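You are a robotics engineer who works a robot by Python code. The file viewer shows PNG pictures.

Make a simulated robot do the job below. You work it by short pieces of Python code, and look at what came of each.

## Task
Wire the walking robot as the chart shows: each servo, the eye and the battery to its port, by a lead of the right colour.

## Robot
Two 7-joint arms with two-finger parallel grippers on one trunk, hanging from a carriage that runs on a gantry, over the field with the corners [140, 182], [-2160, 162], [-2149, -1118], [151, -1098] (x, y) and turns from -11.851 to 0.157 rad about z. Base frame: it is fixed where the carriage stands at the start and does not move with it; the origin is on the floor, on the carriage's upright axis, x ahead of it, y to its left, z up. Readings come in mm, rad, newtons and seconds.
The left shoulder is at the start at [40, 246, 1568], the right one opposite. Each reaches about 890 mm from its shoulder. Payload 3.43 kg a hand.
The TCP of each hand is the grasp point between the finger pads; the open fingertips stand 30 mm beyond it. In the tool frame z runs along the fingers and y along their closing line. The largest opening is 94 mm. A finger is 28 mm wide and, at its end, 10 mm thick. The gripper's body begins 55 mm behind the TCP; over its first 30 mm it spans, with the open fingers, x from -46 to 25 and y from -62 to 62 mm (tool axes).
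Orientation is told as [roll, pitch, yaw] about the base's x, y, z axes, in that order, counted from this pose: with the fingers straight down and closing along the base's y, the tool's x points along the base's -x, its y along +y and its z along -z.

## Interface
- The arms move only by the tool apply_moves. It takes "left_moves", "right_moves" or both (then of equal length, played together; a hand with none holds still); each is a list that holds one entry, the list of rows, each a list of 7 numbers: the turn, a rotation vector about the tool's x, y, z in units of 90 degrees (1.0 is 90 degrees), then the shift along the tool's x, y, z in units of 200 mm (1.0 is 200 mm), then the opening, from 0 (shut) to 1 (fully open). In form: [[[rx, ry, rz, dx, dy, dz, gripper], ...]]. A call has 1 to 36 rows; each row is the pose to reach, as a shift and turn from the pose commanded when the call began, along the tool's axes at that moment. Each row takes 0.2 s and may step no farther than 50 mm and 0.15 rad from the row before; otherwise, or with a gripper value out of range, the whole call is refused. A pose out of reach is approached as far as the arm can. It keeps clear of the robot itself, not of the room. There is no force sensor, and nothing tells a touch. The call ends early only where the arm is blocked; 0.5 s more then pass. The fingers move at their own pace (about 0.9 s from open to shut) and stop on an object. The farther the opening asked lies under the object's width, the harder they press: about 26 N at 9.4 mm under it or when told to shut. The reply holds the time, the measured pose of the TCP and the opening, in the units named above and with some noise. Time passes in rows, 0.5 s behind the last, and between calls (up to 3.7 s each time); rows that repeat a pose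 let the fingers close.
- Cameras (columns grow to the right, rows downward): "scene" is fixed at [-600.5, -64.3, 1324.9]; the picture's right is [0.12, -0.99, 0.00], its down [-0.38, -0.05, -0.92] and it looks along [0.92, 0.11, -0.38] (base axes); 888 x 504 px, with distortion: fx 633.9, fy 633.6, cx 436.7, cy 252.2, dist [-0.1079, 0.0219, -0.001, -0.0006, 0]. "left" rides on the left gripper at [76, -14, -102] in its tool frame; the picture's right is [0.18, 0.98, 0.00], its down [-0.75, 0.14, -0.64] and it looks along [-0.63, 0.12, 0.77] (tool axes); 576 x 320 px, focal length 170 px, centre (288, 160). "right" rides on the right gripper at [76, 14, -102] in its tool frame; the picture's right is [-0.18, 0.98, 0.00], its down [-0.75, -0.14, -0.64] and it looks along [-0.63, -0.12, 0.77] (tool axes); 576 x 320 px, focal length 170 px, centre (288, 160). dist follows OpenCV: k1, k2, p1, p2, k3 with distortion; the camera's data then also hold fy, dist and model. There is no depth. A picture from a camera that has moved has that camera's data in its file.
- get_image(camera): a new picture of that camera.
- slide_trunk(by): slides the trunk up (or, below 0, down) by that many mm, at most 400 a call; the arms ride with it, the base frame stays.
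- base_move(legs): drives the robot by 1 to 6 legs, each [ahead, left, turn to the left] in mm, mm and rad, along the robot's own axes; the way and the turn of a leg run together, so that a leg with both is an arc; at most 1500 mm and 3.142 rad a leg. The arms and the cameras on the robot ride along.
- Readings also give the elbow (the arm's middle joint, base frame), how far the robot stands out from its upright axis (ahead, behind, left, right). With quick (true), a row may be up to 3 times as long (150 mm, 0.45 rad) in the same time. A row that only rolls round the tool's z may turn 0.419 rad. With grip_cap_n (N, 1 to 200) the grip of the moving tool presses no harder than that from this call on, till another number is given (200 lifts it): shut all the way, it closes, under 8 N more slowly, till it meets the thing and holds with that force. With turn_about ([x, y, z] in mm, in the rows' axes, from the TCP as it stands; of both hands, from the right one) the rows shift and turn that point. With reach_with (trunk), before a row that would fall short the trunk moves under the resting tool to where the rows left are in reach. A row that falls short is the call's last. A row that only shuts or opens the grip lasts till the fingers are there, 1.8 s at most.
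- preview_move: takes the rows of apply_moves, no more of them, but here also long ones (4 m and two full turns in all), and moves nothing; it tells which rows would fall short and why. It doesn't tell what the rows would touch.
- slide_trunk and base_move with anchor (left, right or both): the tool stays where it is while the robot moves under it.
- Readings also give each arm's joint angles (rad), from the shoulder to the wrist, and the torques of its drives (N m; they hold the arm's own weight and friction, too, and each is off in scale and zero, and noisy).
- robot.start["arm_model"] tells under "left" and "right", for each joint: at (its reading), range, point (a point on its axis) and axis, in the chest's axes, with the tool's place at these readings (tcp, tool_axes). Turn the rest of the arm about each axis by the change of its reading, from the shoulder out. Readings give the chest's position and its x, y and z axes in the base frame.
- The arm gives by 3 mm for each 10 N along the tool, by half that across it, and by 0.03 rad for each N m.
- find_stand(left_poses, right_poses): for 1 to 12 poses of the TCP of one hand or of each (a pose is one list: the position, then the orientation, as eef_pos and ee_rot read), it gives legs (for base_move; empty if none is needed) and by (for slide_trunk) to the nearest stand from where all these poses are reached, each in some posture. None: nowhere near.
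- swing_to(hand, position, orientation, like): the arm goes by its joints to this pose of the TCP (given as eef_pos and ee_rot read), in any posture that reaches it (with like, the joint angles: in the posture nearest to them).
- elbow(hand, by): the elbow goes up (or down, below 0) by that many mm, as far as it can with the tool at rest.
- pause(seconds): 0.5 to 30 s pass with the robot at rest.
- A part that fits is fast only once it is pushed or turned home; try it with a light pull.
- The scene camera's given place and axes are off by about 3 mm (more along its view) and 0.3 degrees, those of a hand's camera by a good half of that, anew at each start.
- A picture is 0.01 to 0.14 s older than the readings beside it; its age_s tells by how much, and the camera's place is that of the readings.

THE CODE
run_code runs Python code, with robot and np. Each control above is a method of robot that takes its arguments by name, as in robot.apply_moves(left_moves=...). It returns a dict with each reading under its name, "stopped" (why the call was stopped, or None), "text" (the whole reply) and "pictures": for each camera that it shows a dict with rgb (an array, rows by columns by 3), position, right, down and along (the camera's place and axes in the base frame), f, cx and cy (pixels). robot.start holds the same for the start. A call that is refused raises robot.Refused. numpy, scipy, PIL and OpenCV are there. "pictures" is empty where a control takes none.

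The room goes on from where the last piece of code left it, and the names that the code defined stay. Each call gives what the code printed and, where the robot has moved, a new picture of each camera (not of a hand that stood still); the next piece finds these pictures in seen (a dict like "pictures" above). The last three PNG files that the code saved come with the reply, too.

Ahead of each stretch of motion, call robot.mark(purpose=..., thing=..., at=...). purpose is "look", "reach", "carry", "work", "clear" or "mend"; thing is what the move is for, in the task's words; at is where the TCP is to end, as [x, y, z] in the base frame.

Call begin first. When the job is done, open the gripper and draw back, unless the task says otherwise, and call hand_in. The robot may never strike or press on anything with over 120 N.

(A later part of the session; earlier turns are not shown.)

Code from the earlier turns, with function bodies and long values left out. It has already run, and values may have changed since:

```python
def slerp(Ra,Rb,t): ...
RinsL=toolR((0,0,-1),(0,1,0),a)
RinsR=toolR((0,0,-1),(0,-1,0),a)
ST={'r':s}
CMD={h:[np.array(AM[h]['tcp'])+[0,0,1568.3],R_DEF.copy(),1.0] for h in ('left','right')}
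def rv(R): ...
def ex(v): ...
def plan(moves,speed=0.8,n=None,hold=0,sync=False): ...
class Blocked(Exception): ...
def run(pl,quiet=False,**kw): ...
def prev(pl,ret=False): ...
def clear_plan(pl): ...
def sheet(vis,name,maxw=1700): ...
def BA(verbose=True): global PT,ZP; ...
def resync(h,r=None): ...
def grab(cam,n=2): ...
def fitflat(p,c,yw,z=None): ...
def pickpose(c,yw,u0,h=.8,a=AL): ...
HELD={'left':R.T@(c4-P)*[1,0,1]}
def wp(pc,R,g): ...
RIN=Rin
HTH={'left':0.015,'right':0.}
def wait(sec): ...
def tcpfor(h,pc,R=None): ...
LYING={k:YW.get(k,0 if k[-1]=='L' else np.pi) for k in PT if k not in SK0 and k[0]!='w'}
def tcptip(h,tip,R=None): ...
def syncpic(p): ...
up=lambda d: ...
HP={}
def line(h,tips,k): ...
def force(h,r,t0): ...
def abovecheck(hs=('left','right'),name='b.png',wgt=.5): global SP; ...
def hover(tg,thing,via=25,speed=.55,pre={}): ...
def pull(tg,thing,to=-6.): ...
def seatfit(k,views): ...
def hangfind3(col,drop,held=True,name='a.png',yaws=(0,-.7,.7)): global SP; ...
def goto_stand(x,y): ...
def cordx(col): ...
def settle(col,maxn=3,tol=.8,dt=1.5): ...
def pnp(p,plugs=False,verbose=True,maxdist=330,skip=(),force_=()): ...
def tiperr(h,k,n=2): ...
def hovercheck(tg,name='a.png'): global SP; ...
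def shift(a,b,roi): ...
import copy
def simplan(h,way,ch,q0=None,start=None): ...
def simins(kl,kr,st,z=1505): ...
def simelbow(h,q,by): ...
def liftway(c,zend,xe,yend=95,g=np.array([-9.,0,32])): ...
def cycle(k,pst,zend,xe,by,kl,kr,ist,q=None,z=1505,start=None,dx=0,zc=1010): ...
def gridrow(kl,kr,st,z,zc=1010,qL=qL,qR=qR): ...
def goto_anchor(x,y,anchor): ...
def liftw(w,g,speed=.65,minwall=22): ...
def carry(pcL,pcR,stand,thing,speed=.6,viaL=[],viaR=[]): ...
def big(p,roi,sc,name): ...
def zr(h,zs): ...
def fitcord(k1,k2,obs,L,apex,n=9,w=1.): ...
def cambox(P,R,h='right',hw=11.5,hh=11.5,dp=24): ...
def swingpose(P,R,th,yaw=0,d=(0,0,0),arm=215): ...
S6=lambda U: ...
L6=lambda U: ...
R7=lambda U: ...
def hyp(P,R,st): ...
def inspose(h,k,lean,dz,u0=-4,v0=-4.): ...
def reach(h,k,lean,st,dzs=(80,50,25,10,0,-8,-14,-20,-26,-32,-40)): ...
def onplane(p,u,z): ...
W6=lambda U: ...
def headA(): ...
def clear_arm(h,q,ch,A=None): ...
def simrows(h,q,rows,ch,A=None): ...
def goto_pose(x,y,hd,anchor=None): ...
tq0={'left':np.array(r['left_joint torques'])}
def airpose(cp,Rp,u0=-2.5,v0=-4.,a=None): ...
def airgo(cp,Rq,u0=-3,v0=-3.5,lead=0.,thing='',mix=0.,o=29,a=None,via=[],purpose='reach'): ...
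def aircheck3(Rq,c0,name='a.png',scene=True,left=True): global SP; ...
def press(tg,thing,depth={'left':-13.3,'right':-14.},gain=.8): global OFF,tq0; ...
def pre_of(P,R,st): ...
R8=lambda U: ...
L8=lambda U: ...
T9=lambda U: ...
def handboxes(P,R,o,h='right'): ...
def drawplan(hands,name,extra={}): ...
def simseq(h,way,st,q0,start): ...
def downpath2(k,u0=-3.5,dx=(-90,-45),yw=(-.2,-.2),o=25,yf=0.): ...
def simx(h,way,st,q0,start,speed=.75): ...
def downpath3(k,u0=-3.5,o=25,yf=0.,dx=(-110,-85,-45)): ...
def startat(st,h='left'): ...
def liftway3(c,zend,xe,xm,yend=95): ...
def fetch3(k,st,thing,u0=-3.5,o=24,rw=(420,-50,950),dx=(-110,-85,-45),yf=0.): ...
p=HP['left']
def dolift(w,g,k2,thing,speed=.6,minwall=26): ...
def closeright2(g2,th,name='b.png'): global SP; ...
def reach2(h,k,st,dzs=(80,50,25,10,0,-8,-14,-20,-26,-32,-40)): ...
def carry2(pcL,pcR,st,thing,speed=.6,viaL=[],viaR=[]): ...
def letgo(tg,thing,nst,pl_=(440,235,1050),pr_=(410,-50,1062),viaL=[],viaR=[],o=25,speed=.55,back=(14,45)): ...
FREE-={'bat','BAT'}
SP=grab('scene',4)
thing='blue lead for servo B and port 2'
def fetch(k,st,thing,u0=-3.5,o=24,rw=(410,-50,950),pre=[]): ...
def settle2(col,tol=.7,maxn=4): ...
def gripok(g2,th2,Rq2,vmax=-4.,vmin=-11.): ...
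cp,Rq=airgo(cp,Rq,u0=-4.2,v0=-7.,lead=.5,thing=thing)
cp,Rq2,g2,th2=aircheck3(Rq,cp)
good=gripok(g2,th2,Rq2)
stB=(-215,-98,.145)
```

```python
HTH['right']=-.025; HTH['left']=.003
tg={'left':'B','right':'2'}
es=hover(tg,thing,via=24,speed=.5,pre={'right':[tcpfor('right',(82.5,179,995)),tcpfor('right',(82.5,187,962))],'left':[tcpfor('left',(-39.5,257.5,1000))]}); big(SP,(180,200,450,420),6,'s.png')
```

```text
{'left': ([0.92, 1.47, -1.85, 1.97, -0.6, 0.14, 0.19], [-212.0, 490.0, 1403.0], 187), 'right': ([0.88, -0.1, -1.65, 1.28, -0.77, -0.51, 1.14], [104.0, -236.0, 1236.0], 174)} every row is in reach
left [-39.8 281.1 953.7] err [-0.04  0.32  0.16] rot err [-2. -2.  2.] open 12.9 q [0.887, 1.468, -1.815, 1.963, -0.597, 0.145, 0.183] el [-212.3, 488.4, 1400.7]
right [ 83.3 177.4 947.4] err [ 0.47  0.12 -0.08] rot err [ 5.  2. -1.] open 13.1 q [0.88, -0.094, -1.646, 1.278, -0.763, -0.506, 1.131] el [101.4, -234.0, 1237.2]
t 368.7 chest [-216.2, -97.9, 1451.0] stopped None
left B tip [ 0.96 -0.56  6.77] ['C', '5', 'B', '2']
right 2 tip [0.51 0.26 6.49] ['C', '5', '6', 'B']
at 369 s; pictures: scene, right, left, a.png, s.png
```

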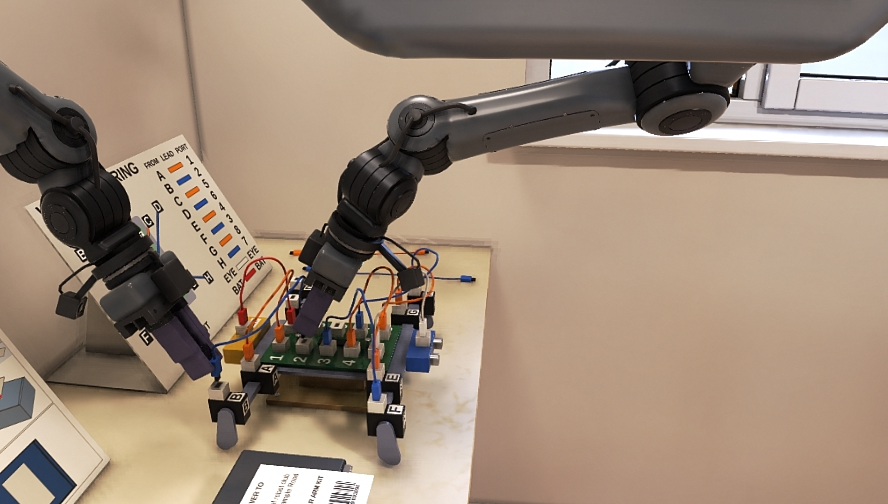

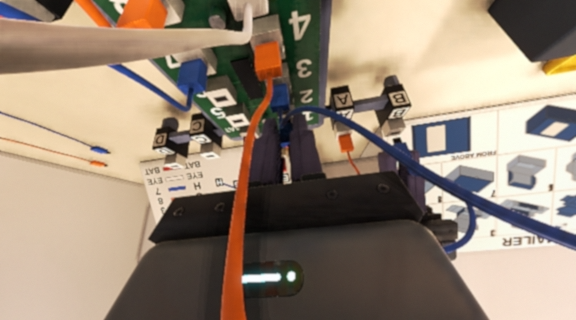

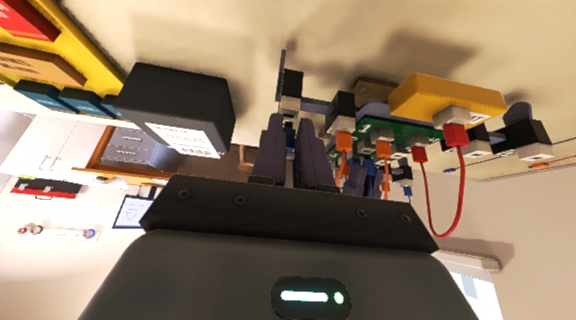

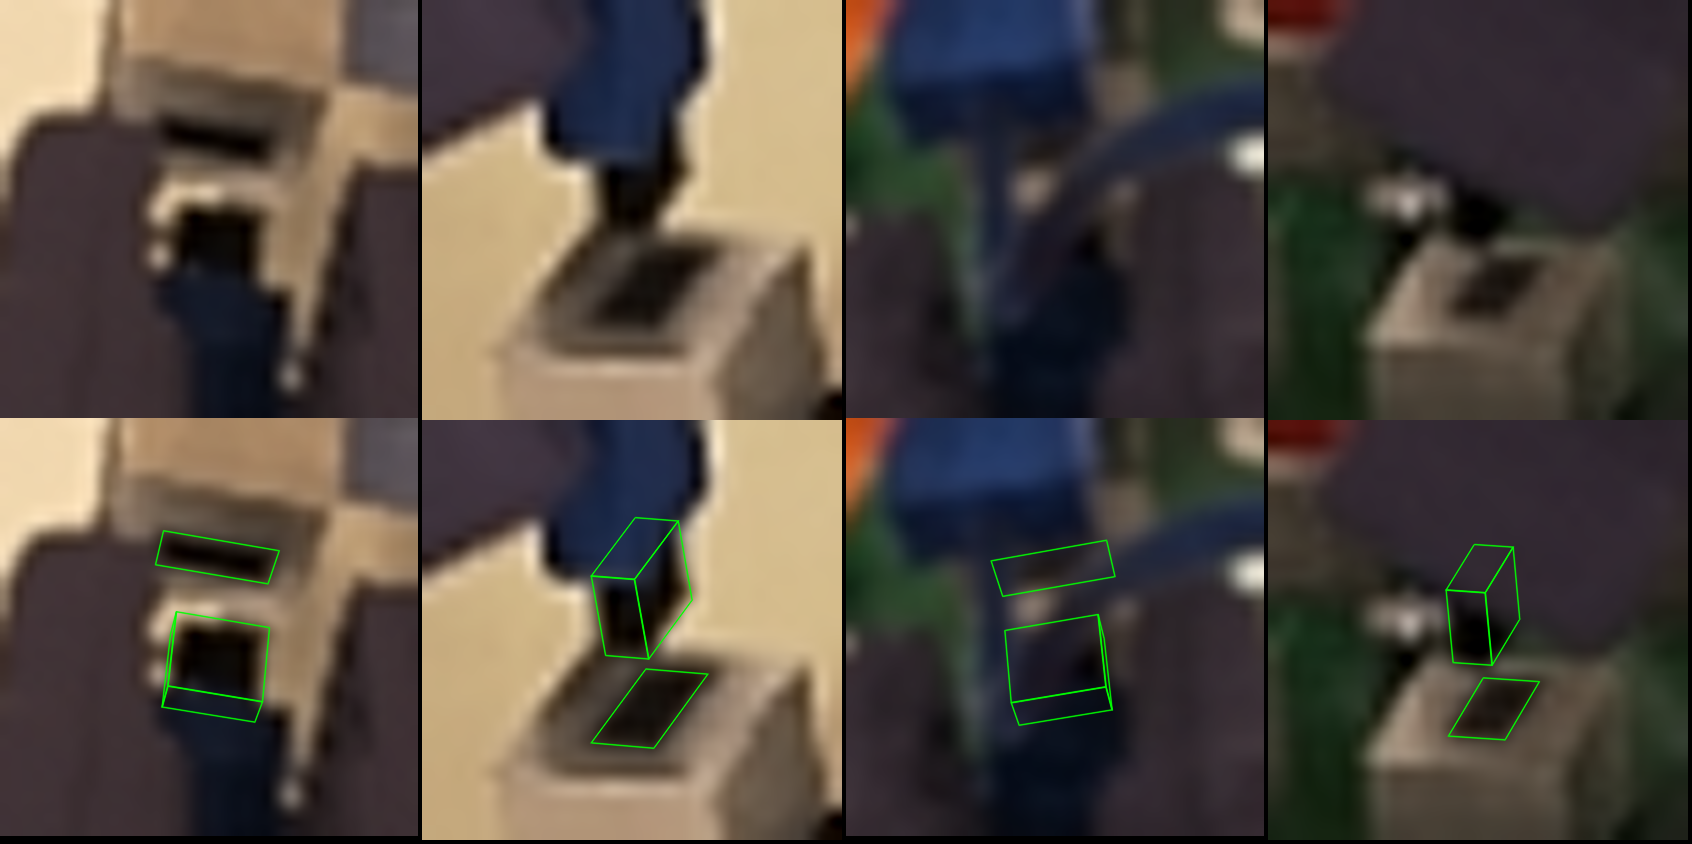

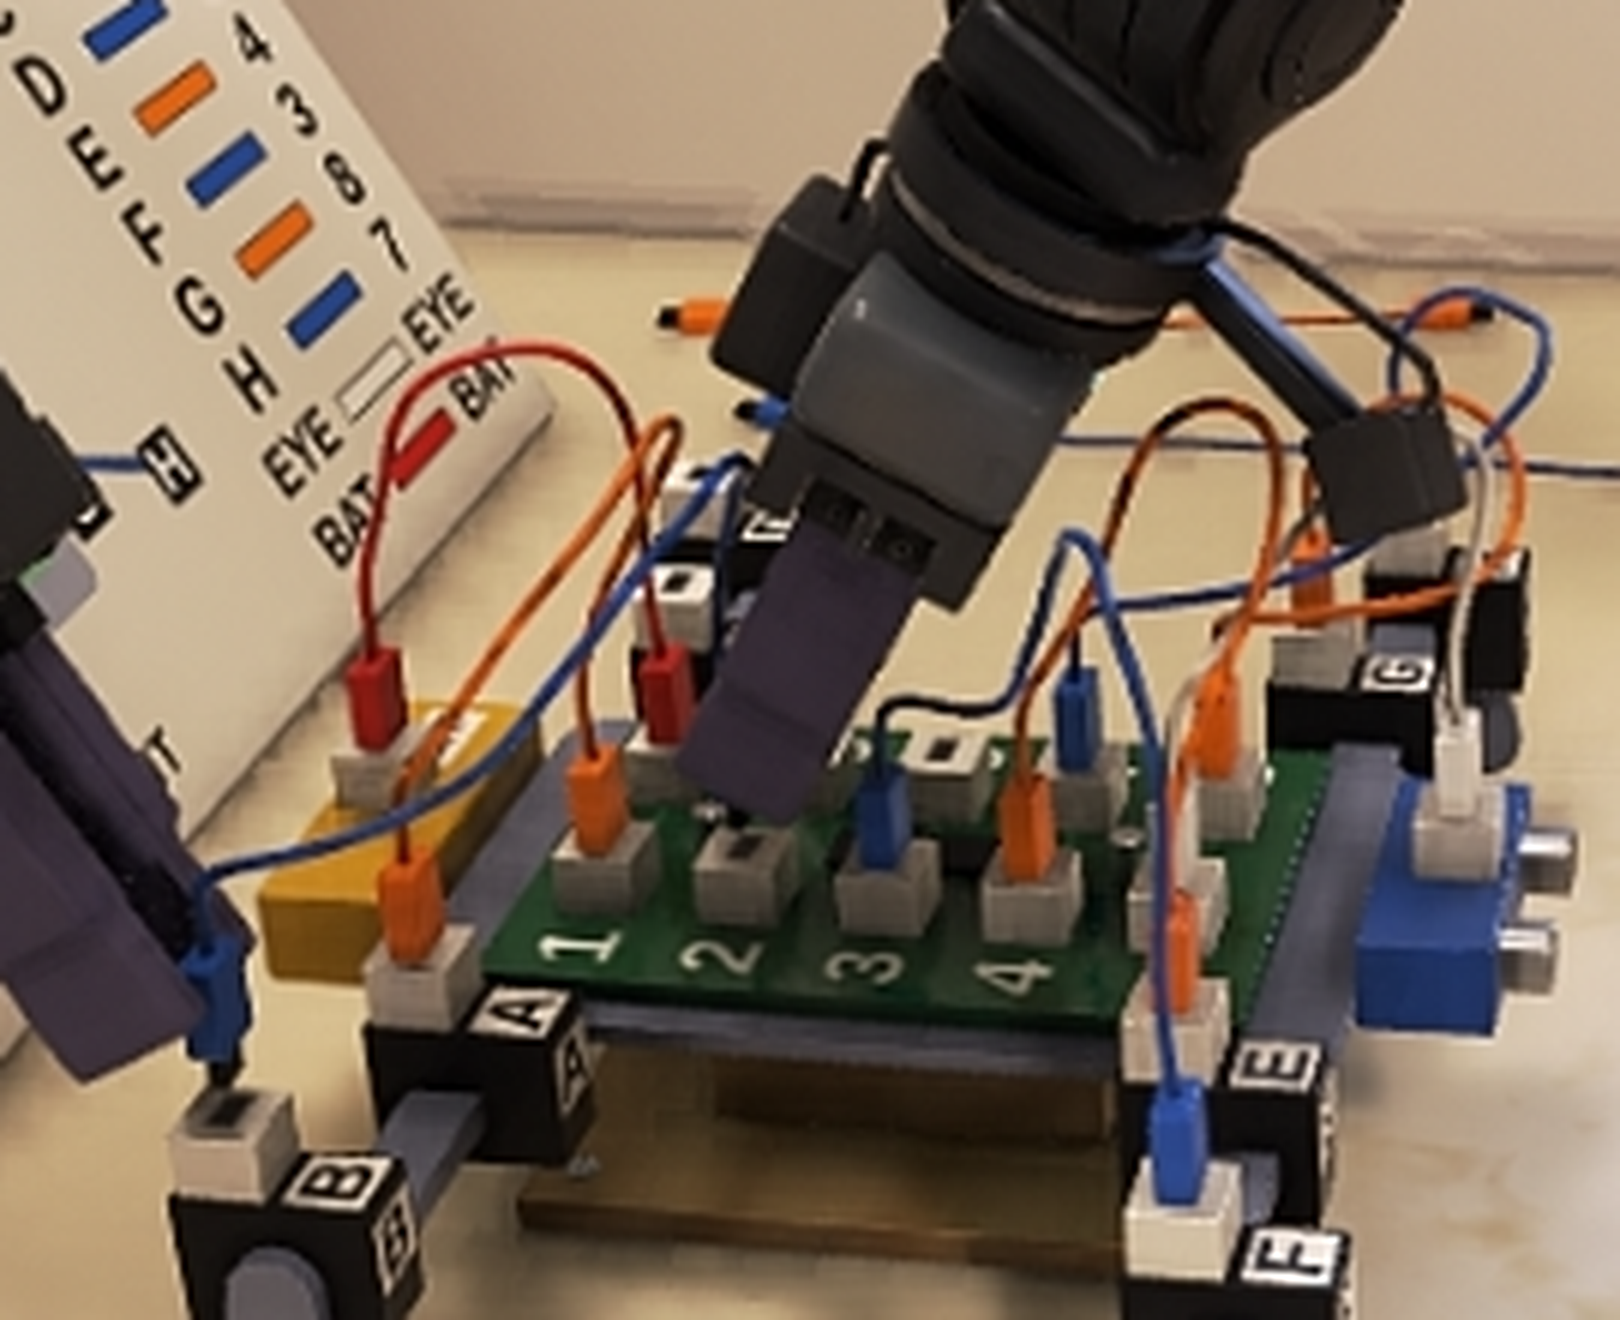

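```python
ok=press(tg,thing,gain=.8); print(ok)
if ok: print(pull(tg,thing,to=-7.1))
SP=grab('scene',4); big(SP,(180,200,450,420),6,'s.png')
```

```text
left B tip [ 0.94 -0.56  6.78] ['C', '5', 'B', '2']
right 2 tip [0.51 0.26 6.48] ['C', '5', '6', 'B']
forces {'left': array([-3.14, -0.17, 14.15]), 'right': array([-0.46, -6.93, 16.41])}
left B tip [-0.49  0.4  -7.94] []
right 2 tip [-0.07 -0.2  -7.35] ['C', '5', '6']
True
left B tip [-0.62  1.16 -7.82] []
   pull force [ 0.37 -1.93 -5.22]
right 2 tip [ 0.05 -0.05 -7.56] ['C', '5', '6']
   pull force [ 1.98  0.41 -0.97]
False
at 371 s; pictures: scene, right, left, a.png, s.png
```

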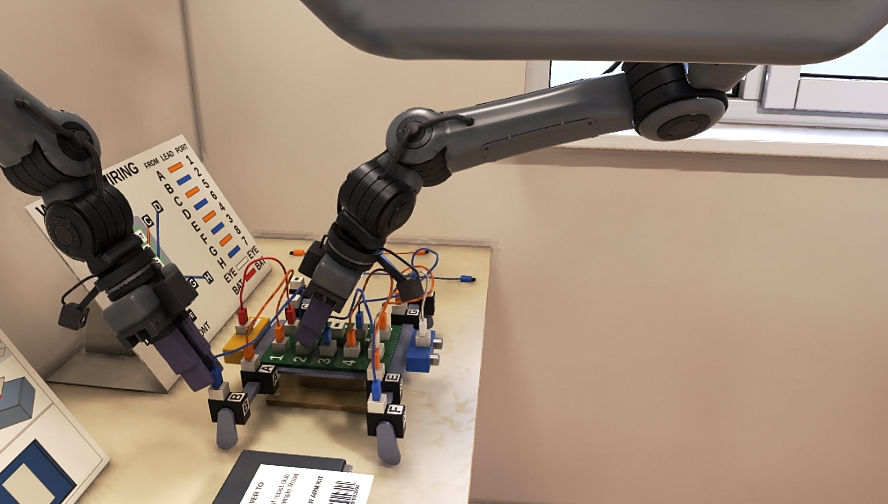

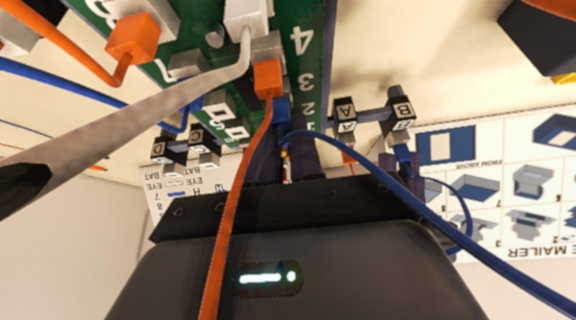

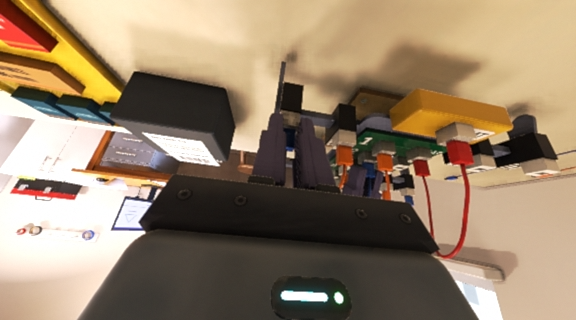

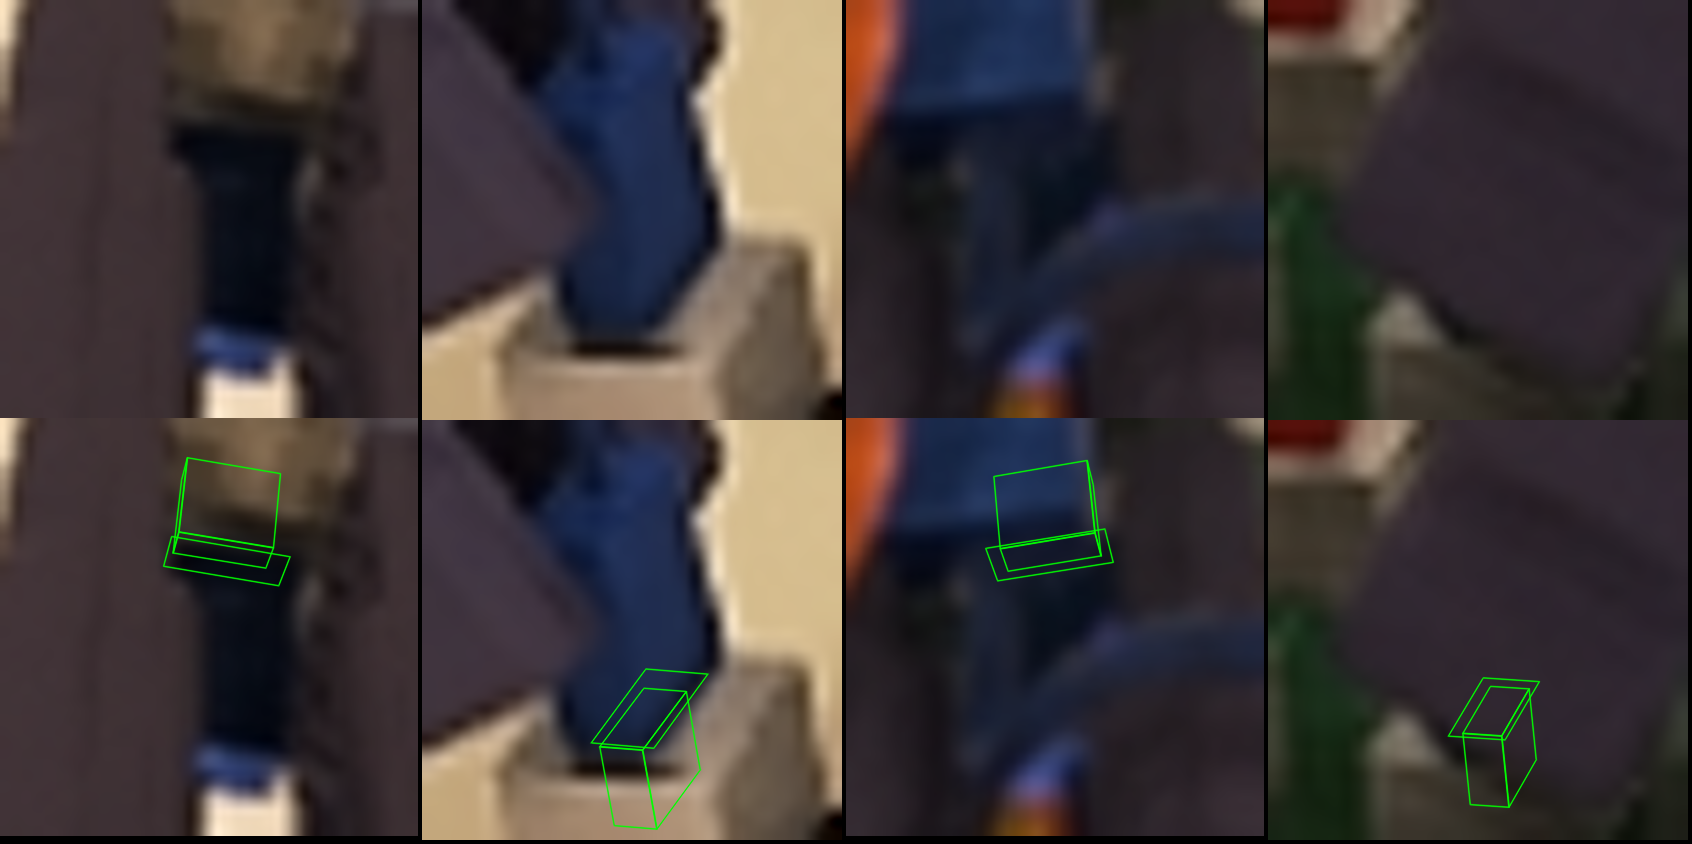

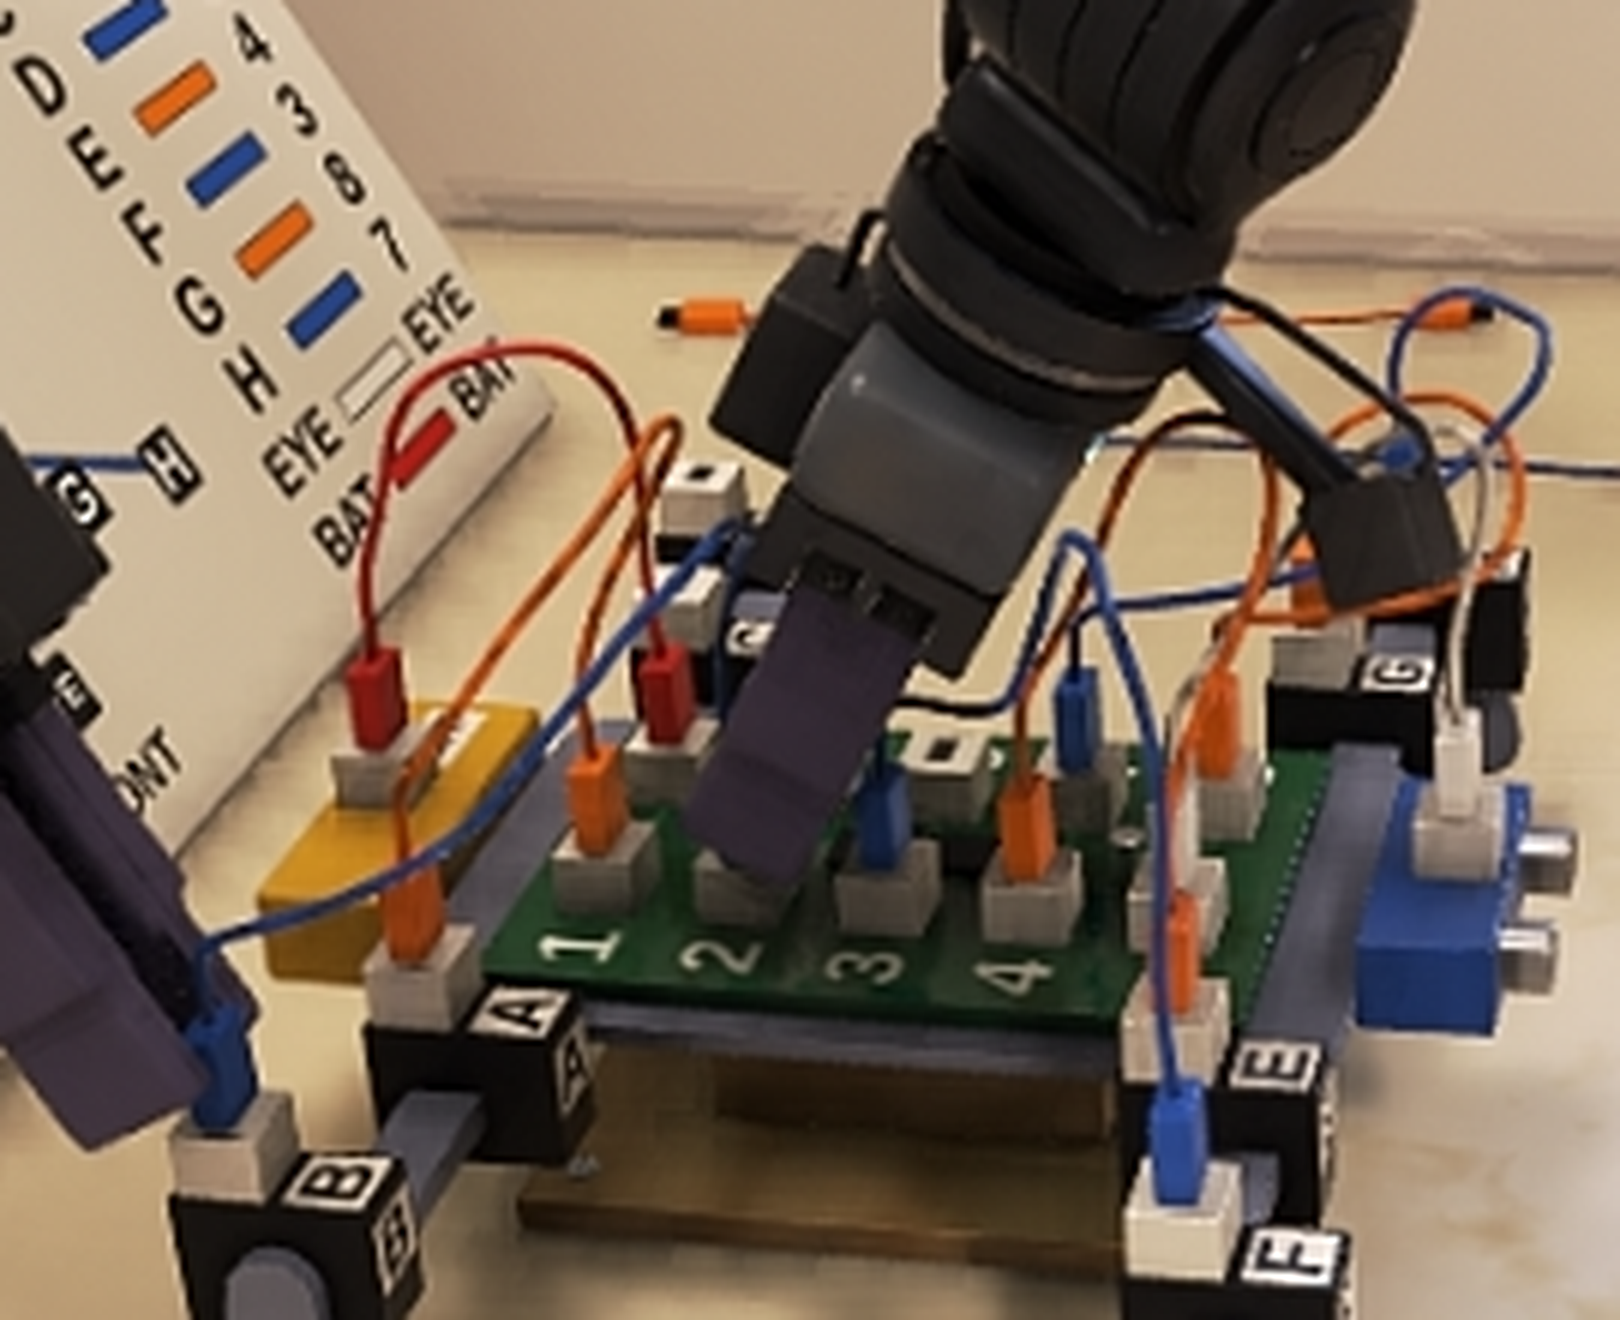

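```python
robot.mark(purpose='work',thing=thing,at=CMD['right'][0].tolist())
r=run({'right':line('right',[OFF['right']+up(-6.4)],'2'),'left':line('left',[OFF['left']+up(-8.6)],'B')},quiet=True); f=force('right',r,tq0['right']); e=tiperr('right','2'); print(f)
assert e[2]<-6.9 and f[2]<-1.5
def openup(tg,o=25):
    pl={}
    for h,k in tg.items():
        P,R=tcptip(h,PT[k]+OFF[h]+up(-9.3)); pl[h]=[(P,R,0.),(P,R,o/94)]
    return run(pl,quiet=True)
robot.mark(purpose='clear',thing=thing,at=[-35,315,1010]); r=openup(tg)
PL,RL=CMD['left'][:2]; PR,RR=CMD['right'][:2]
pl=plan({'left':[(PL+[0,7,15],RL,25),(PL+[0,20,42],RL,25),(PL+[3,32,72],RL,25)],'right':[(PR+[0,-10,11],RR,25),(PR+[0,-27,34],RR,25),(PR+[0,-42,58],RR,25)]},speed=.42,sync=True); pl={h:[(P,R,25/94) for P,R,o in pl[h]] for h in pl}; t=prev(pl); print(t,len(pl['left']))
if 'every row' not in t or 'short' in t: raise Blocked(t)
r=run(pl); FREE-={'B','2'}
SP=grab('scene',4); big(SP,(180,200,450,420),6,'s.png')
```

```text
right 2 tip [ 0.07  0.03 -7.56] ['5', '6']
[ 2.65  0.53 -3.48]
every row is in reach 6
left [ -36.3  313.9 1008.8] err [ 0.27  1.23 -1.44] rot err [ 5.  7. -0.] open 24.7 q [0.951, 1.611, -1.709, 2.032, -0.775, 0.227, 0.176] el [-246.9, 490.0, 1434.7]
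right [ 80.4 134.7 989.5] err [-2.53 -0.63 -0.68] rot err [-10.  -0.   0.] open 25.0 q [0.923, 0.042, -1.587, 1.539, -0.902, -0.578, 1.264] el [124.3, -280.1, 1243.6]
t 374.0 chest [-216.0, -96.5, 1449.3] stopped None
at 374 s; pictures: scene, right, left, s.png
```

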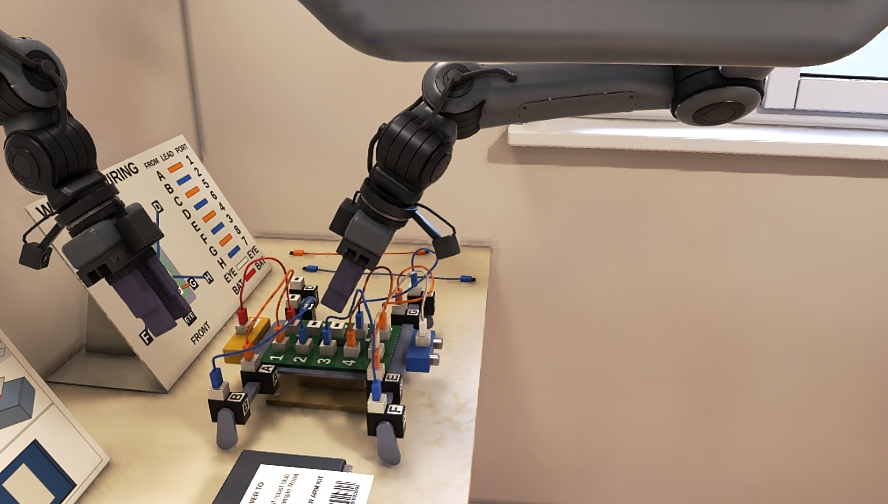

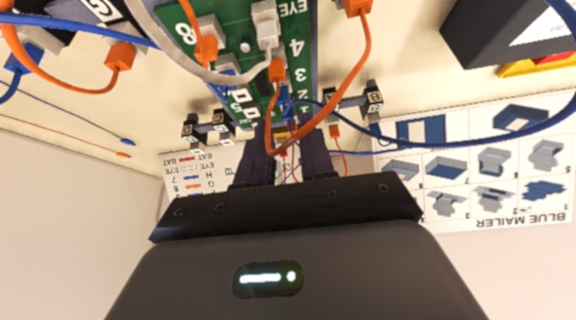

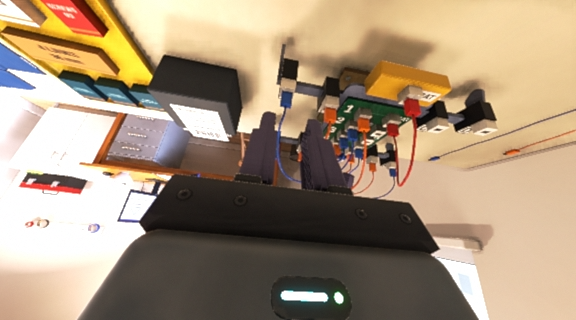

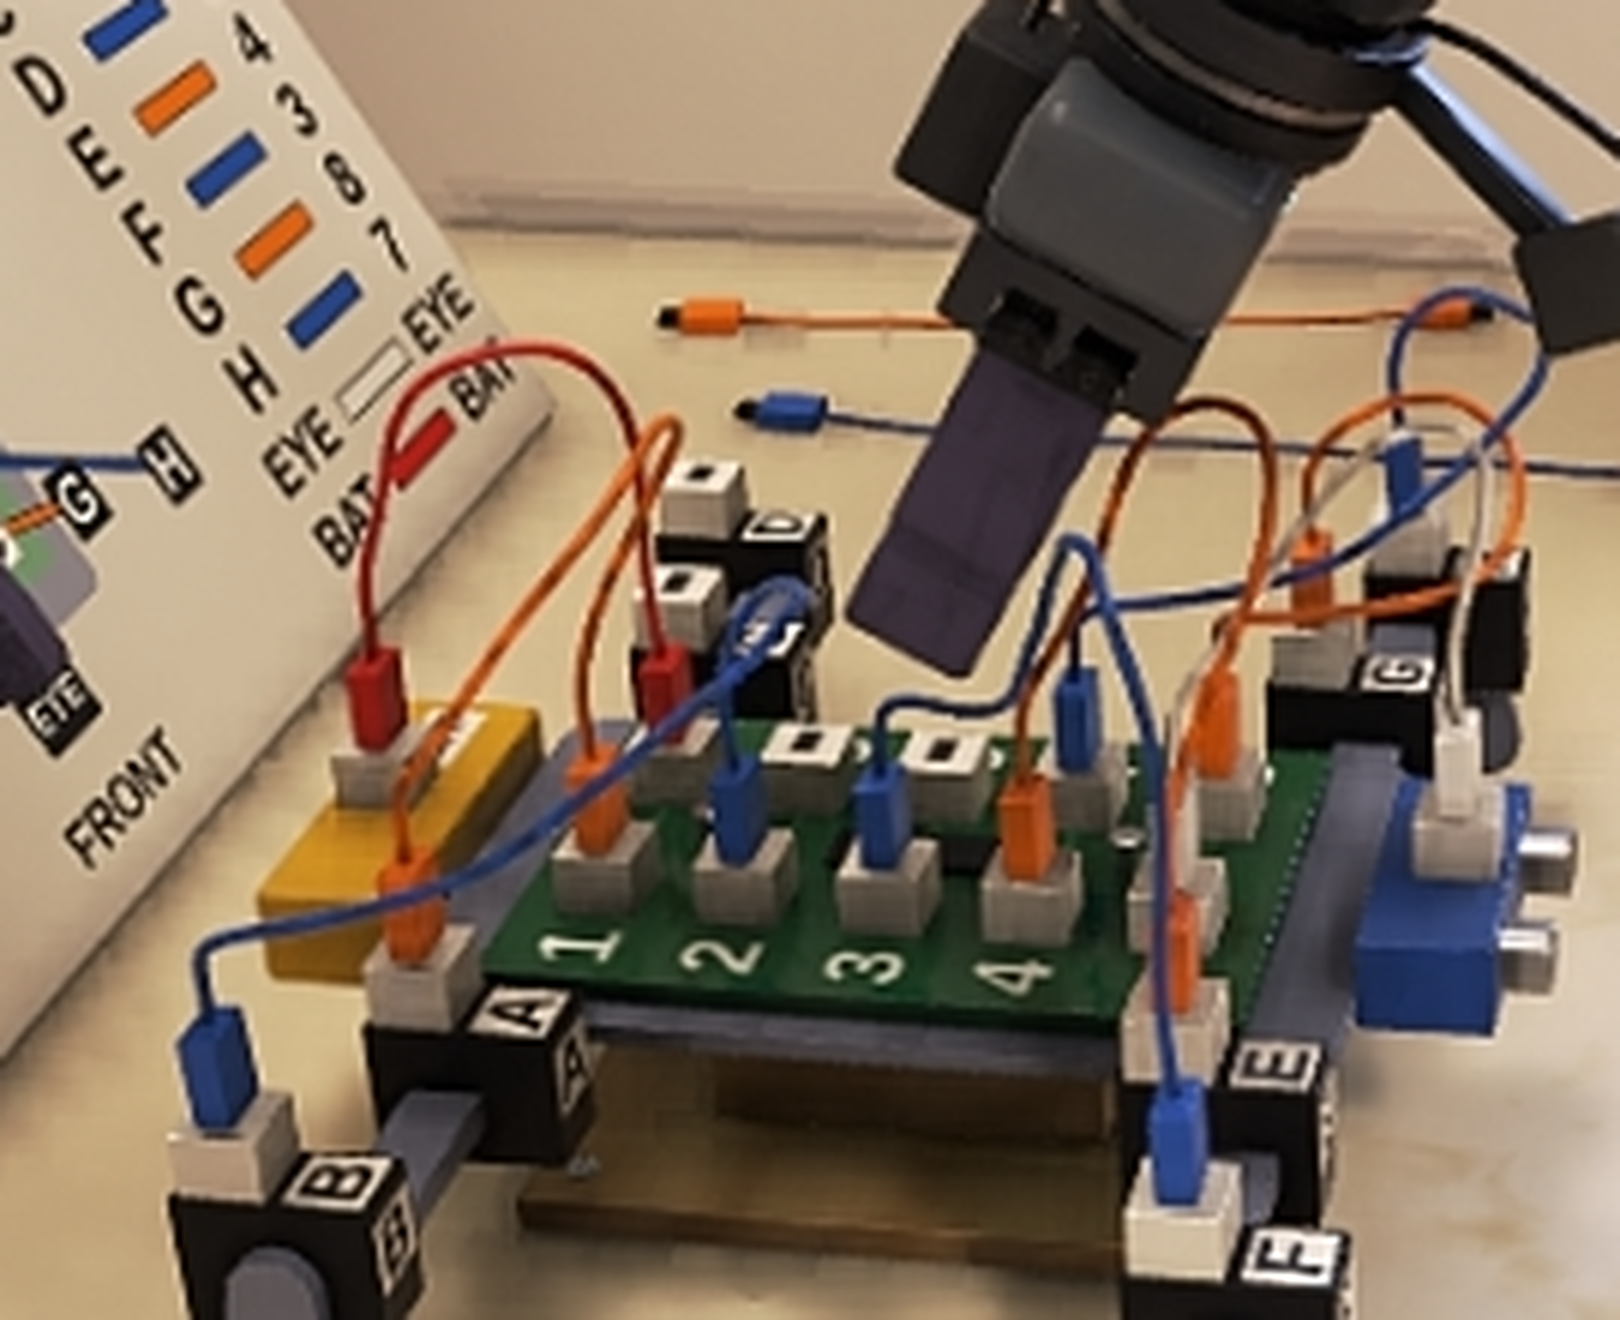

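```python
def towait(nst,pl_=(410,225,1062),pr_=(410,-70,1062),viaL=[],viaR=[],speed=.65):
    Pw,Rw=pre_of(pr_,RinsR,nst); Pl,Rl=pre_of(pl_,RinsL,nst); print(Pl,Pw); resync('left'); resync('right'); PL,RL,oL=CMD['left']; PR,RR,oR=CMD['right']
    pl=plan({'left':[(PL+np.array(d,float),RL,oL*94) for d in viaL]+[(Pl,Rl,oL*94)],'right':[(PR+np.array(d,float),RR,oR*94) for d in viaR]+[(Pw,Rw,32)]},speed=speed)
    t=prev(pl); cl=clear_plan(pl); ca={h:simrows(h,np.array(ST['r'][h+'_joint angles']),pl[h],ST['r']['chest position'])[1] for h in pl}; print(t,cl,ca,len(pl['left']))
    if 'every row' not in t or 'short' in t or cl['left']['chart']<12 or min(min(v.values()) for v in ca.values())<15: raise Blocked(t)
    robot.mark(purpose='clear',thing=thing,at=Pl.tolist()); return run(pl)
nst=(25,-130,0.)
r=towait(nst,viaL=[(40,0,48)],viaR=[(2,-18,45),(20,-55,76)])
SP=grab('scene',4); big(SP,(180,200,450,420),6,'s.png'); VL4=grab('left',2); VR4=grab('right',2); pnp(VL4); pnp(VR4)
sheet(seatfit('B',[SP])+seatfit('2',[SP,VL4])+seatfit('3',[SP,VL4]),'a.png')
q0=np.array(ST['r']['left_joint angles']); k='o1L'; zc=ST['r']['chest position'][2]; resync('left')
for st in [(25,-130,0,zc),(15,-130,0,zc),(35,-130,0,zc),(25,-150,0,zc),(35,-150,0,zc)]:
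  for yf in (0,-.05):
    way=downpath3(k,o=24,yf=yf)+[(*pickpose(PT[k],yf,-3.5),24)]
    qs,xs,w,gap,cl=simx('left',way,st,q0,startat(st)); print(st,yf,xs[-8:].round().astype(int).tolist(),round(w,3),round(gap),qs[-1].round(2))
```

```text
[ 115.1   309.24 1062.  ] [ 156.69   17.19 1062.  ]
every row is in reach {'left': {'table': 163, 'wallx': 452, 'wally': 125, 'sill': 533, 'walker': 83, 'chart': 64}, 'right': {'table': 144, 'wallx': 401, 'wally': 425, 'sill': 344, 'walker': 52, 'chart': 271}} {'left': {'table': 273, 'wallx': 476, 'wally': 21, 'sill': 599, 'walker': 208, 'chart': 113}, 'right': {'table': 256, 'wallx': 375, 'wally': 476, 'sill': 364, 'walker': 164, 'chart': 375}} 9
left [ 115.8  309.  1065.6] err [ 0.7  -0.24  3.6 ] rot err [ 2. -1.  0.] open 24.7 q [1.154, 1.363, -1.569, 1.838, -0.972, 0.286, 0.452] el [-167.6, 487.6, 1412.8]
right [ 157.3   16.2 1061.9] err [ 0.61 -0.99 -0.1 ] rot err [10. -2. -2.] open 31.5 q [1.023, 0.415, -1.417, 1.81, -1.061, -0.335, 1.138] el [148.5, -404.9, 1284.0]
t 376.2 chest [-217.2, -96.7, 1452.8] stopped None
left pnp [ 0.17 -0.5  -0.21  0.05  0.16 -0.07] [] ['D', 'C']
right pnp [0.55 0.2  0.65 0.   0.   0.  ]  []
B [-0.05  0.1  -0.14 -0.03 -0.02] 0.34 10.8
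2 [-0.58  0.09 -0.96 -0.03  0.01] 0.17 12.1
3 [ 0.28  0.01 -1.37 -0.03  0.09] 0.19 13.3
(25, -130, 0, 1452.8) 0 [503, 512, 521, 531, 548, 540, 514, 491] 0.005 120 [ 0.72  0.17 -1.17  0.18  0.   -1.2  -0.86]
(25, -130, 0, 1452.8) -0.05 [497, 505, 514, 523, 540, 540, 519, 505] 0.0 123 [ 0.77  0.17 -1.37  0.16 -0.37 -1.13 -0.49]
(15, -130, 0, 1452.8) 0 [502, 510, 519, 529, 543, 528, 490, 482] 0.031 121 [ 0.7   0.26 -1.17  0.36 -0.   -1.3  -0.87]
(15, -130, 0, 1452.8) -0.05 [495, 503, 511, 521, 536, 530, 504, 481] 0.006 123 [ 0.73  0.17 -1.21  0.17  0.   -1.17 -0.88]
(35, -130, 0, 1452.8) 0 [505, 514, 523, 534, 551, 550, 529, 515] 0.0 121 [ 0.77  0.17 -1.33  0.16 -0.39 -1.17 -0.47]
(35, -130, 0, 1452.8) -0.05 [498, 507, 516, 526, 543, 549, 531, 520] 0.0 126 [ 0.79  0.16 -1.49  0.13 -0.58 -1.07 -0.26]
(25, -150, 0, 1452.8) 0 [501, 509, 519, 529, 545, 538, 509, 490] 0.012 123 [ 0.74  0.16 -1.17  0.1   0.   -1.14 -0.88]
(25, -150, 0, 1452.8) -0.05 [494, 502, 511, 521, 537, 538, 516, 499] 0.0 126 [ 0.76  0.21 -1.33  0.17 -0.28 -1.12 -0.59]
(35, -150, 0, 1452.8) 0 [502, 511, 521, 531, 549, 548, 526, 510] 0.0 123 [ 0.76  0.2  -1.3   0.16 -0.31 -1.15 -0.56]
(35, -150, 0, 1452.8) -0.05 [495, 504, 513, 523, 540, 548, 528, 517] 0.0 127 [ 0.79  0.19 -1.47  0.14 -0.52 -1.06 -0.32]
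at 376 s; pictures: scene, right, left, s.png, a.png
```

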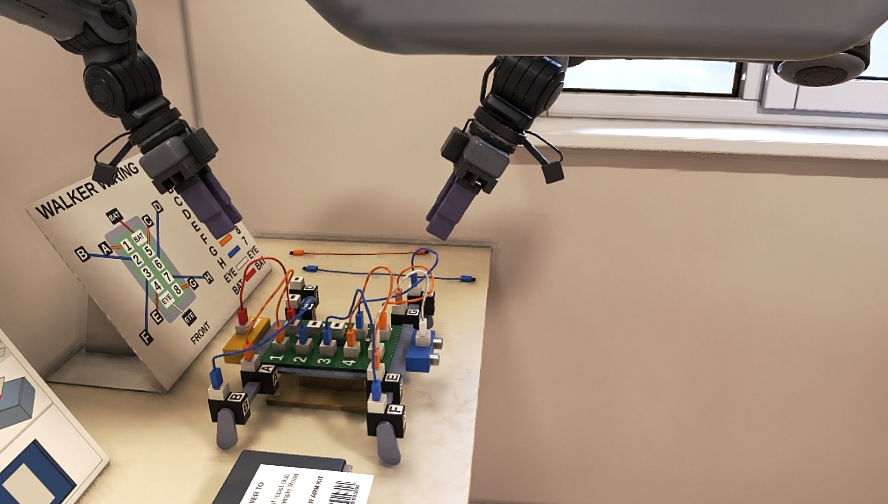

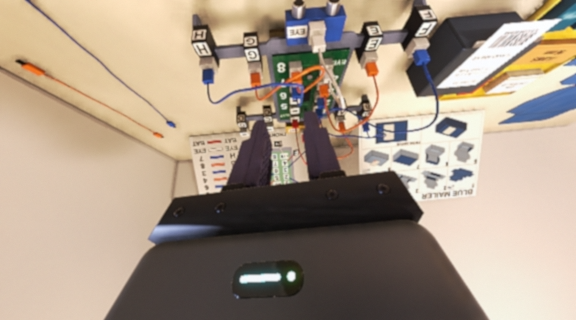

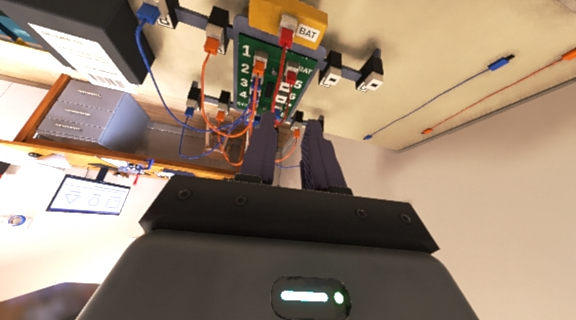

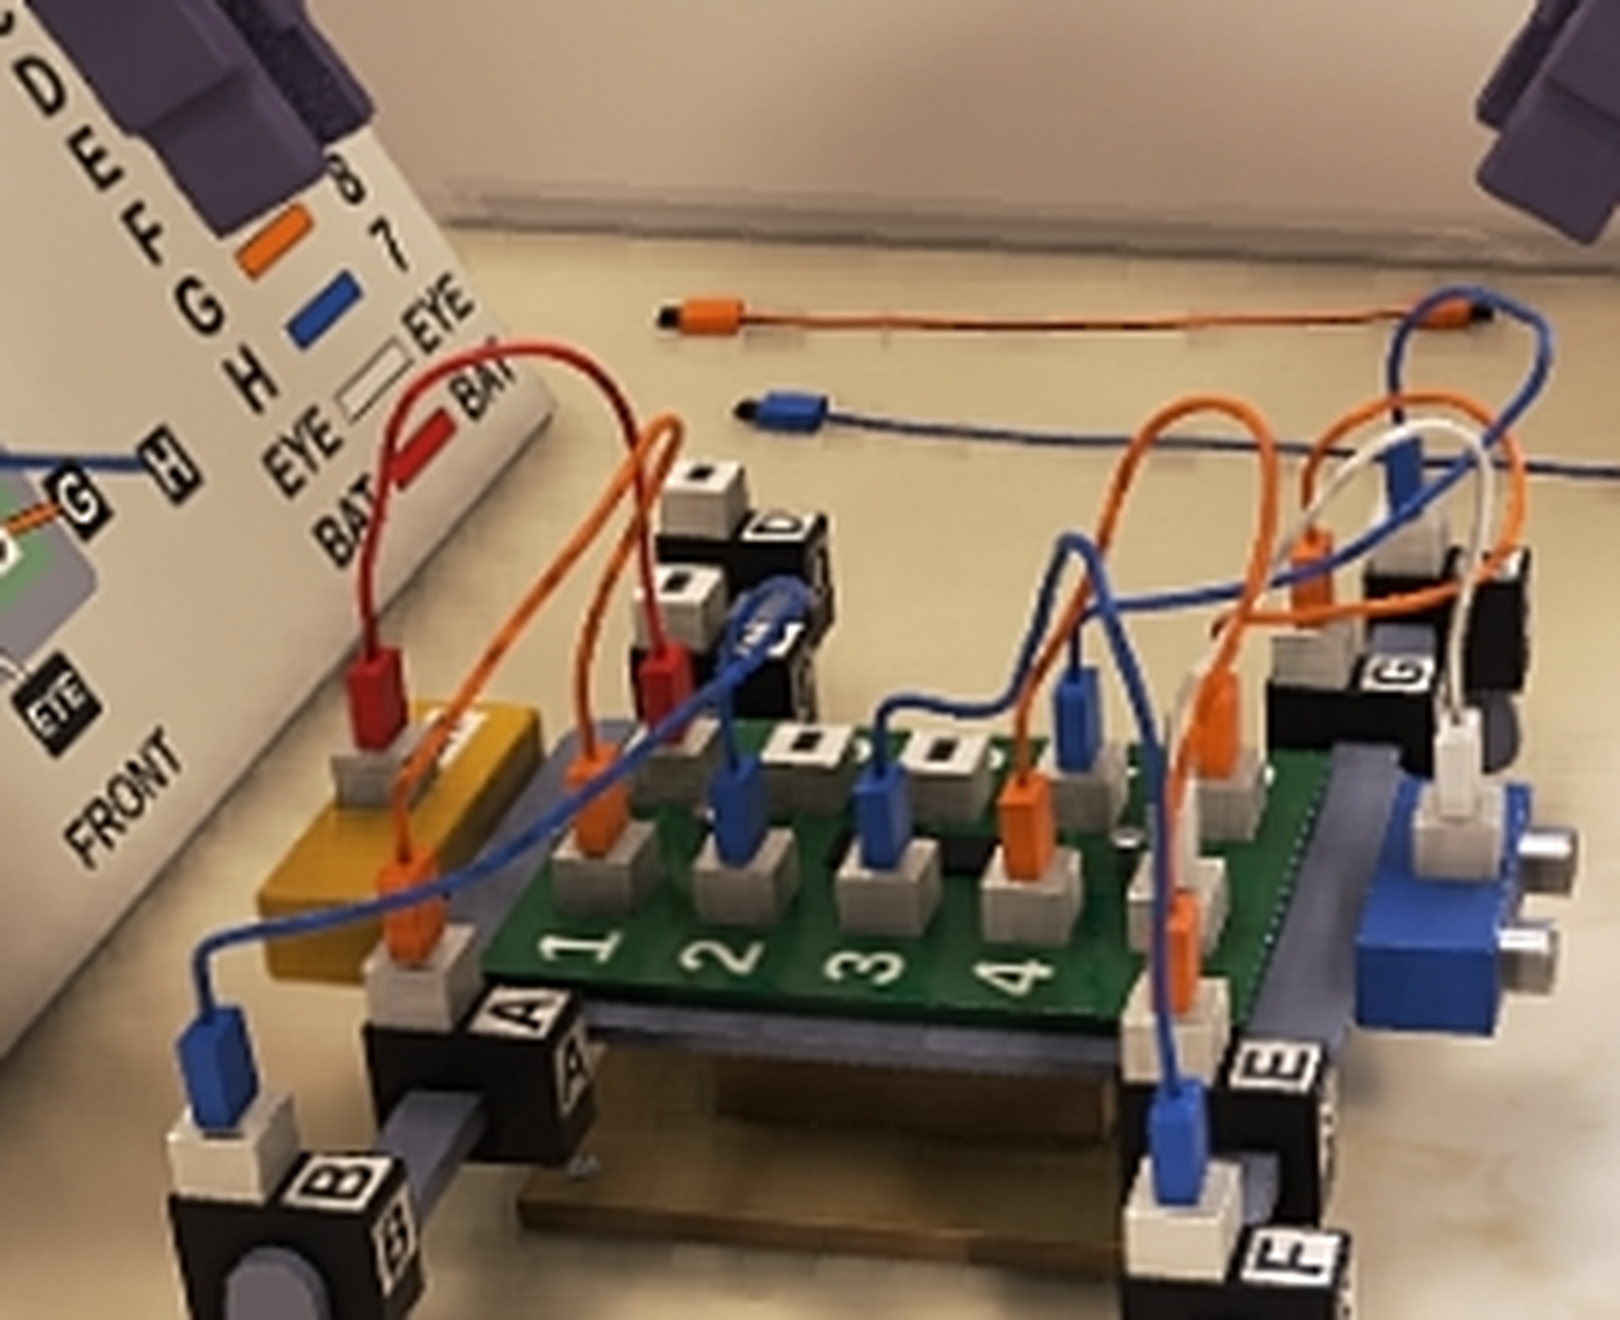

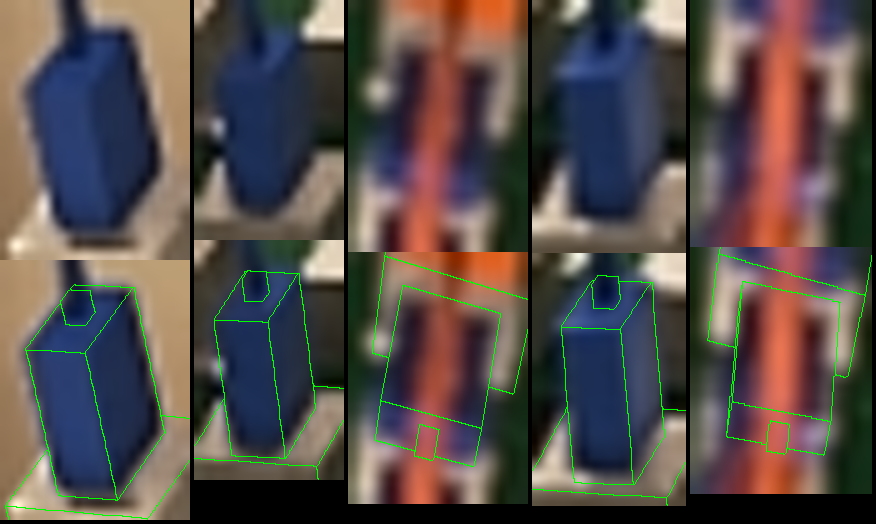

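```python
print(p['r']['t'],p['cam']); c_,yw_,v=fitflat(p,PT['o1L'],0.05); print(c_,yw_); c2_,yw2_,v2=fitflat(p,PT['b1L'],0.); print(c2_,yw2_); sheet(v+v2,'a.png')
def liftsearch(c,Ps,Rs,q1,st,zend,xm=480,xe=420,gg=np.array([-9.,0,31.3])):
    y=c[1]; res=[]; tail=[((xm-4,min(y-100,215),zend-95),1),((xm-4,125,zend-42),1),((xe,95,zend),1)]
    for dx1,dx2 in ((8,32),(12,42),(14,52)):
      for f1,f2,f3 in ((.06,.22,.5),(.1,.3,.58),(.03,.14,.4)):
        for dy in (-20,-8,2):
            w_=[((c[0]-dx1,y+dy*.3,836+f1*30),f1),((c[0]-dx2,y+dy,852+f2*30),f2),((xm+8,y+dy*1.5-18,887),f3),((xm,min(y-28,268),938),.8)]+tail
            lw=[wp(pc,slerp(Rs,RinsL,f),gg)+(0,) for pc,f in w_]
            qs2,xs,w,gap,cl=simx('left',lw,st,q1,(Ps,Rs),.6)
            sv=copy.deepcopy(CMD['left']); CMD['left'][0]=Ps; CMD['left'][1]=Rs; ch=clear_plan(plan({'left':lw},speed=.6))['left']['chart']; CMD['left']=sv
            if w<.01 and qs2[-1,1]>0 and ch>=18: res.append((xs.max(),qs2[:,5].min(),w_,gap,ch))
    res.sort(key=lambda t:t[0]); return res
for st in [(28,-130,0,zc),(35,-130,0,zc),(35,-160,0,zc)]:
  for yf in (0,.03):
    LYING['o1L']=0; way=downpath3('o1L',o=24,yf=yf,dx=(-120,-95,-50))+[(*pickpose(PT['o1L'],yf,-3.5),24)]
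    qs,xs,w,gap,cl=simx('left',way,st,q0,startat(st)); res=liftsearch(PT['o1L'],way[-1][0],way[-1][1],qs[-1],st,1105)
    print(st,yf,xs[-6:].round().astype(int).tolist(),round(w,3),qs[-1].round(2),len(res),[(round(t[0]),round(t[1],2),t[4]) for t in res[:3]])
```

```text
308.2 left
[547.73 363.31 823.85] 0.14011282040347792
[473.06 310.99 823.85] -0.0103269241485767
(28, -130, 0, 1452.8) 0 [517, 528, 547, 543, 519, 498] 0.0 [ 0.74  0.18 -1.22  0.18 -0.12 -1.2  -0.74] 27 [(535, np.float64(-1.15), 32), (535, np.float64(-1.15), 40), (536, np.float64(-1.16), 49)]
(28, -130, 0, 1452.8) 0.03 [521, 533, 551, 542, 514, 496] 0.011 [ 0.74  0.14 -1.16  0.11  0.   -1.19 -0.86] 23 [(538, np.float64(-1.14), 32), (538, np.float64(-1.14), 40), (539, np.float64(-1.15), 49)]
(35, -130, 0, 1452.8) 0 [518, 530, 549, 550, 529, 515] 0.0 [ 0.77  0.17 -1.33  0.16 -0.39 -1.17 -0.47] 27 [(544, np.float64(-1.1), 32), (545, np.float64(-1.1), 40), (545, np.float64(-1.1), 49)]
(35, -130, 0, 1452.8) 0.03 [523, 534, 554, 550, 526, 508] 0.0 [ 0.75  0.18 -1.23  0.17 -0.2  -1.22 -0.65] 27 [(543, np.float64(-1.16), 32), (543, np.float64(-1.16), 40), (543, np.float64(-1.17), 49)]
(35, -160, 0, 1452.8) 0 [514, 526, 545, 547, 523, 506] 0.0 [ 0.75  0.22 -1.27  0.17 -0.24 -1.15 -0.63] 27 [(538, np.float64(-1.09), 32), (539, np.float64(-1.09), 40), (539, np.float64(-1.09), 49)]
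(35, -160, 0, 1452.8) 0.03 [519, 531, 550, 546, 520, 496] 0.005 [ 0.72  0.21 -1.15  0.18  0.   -1.18 -0.87] 5 [(540, np.float64(-1.09), 32), (541, np.float64(-1.09), 40), (541, np.float64(-1.09), 49)]
at 376 s; pictures: a.png
```

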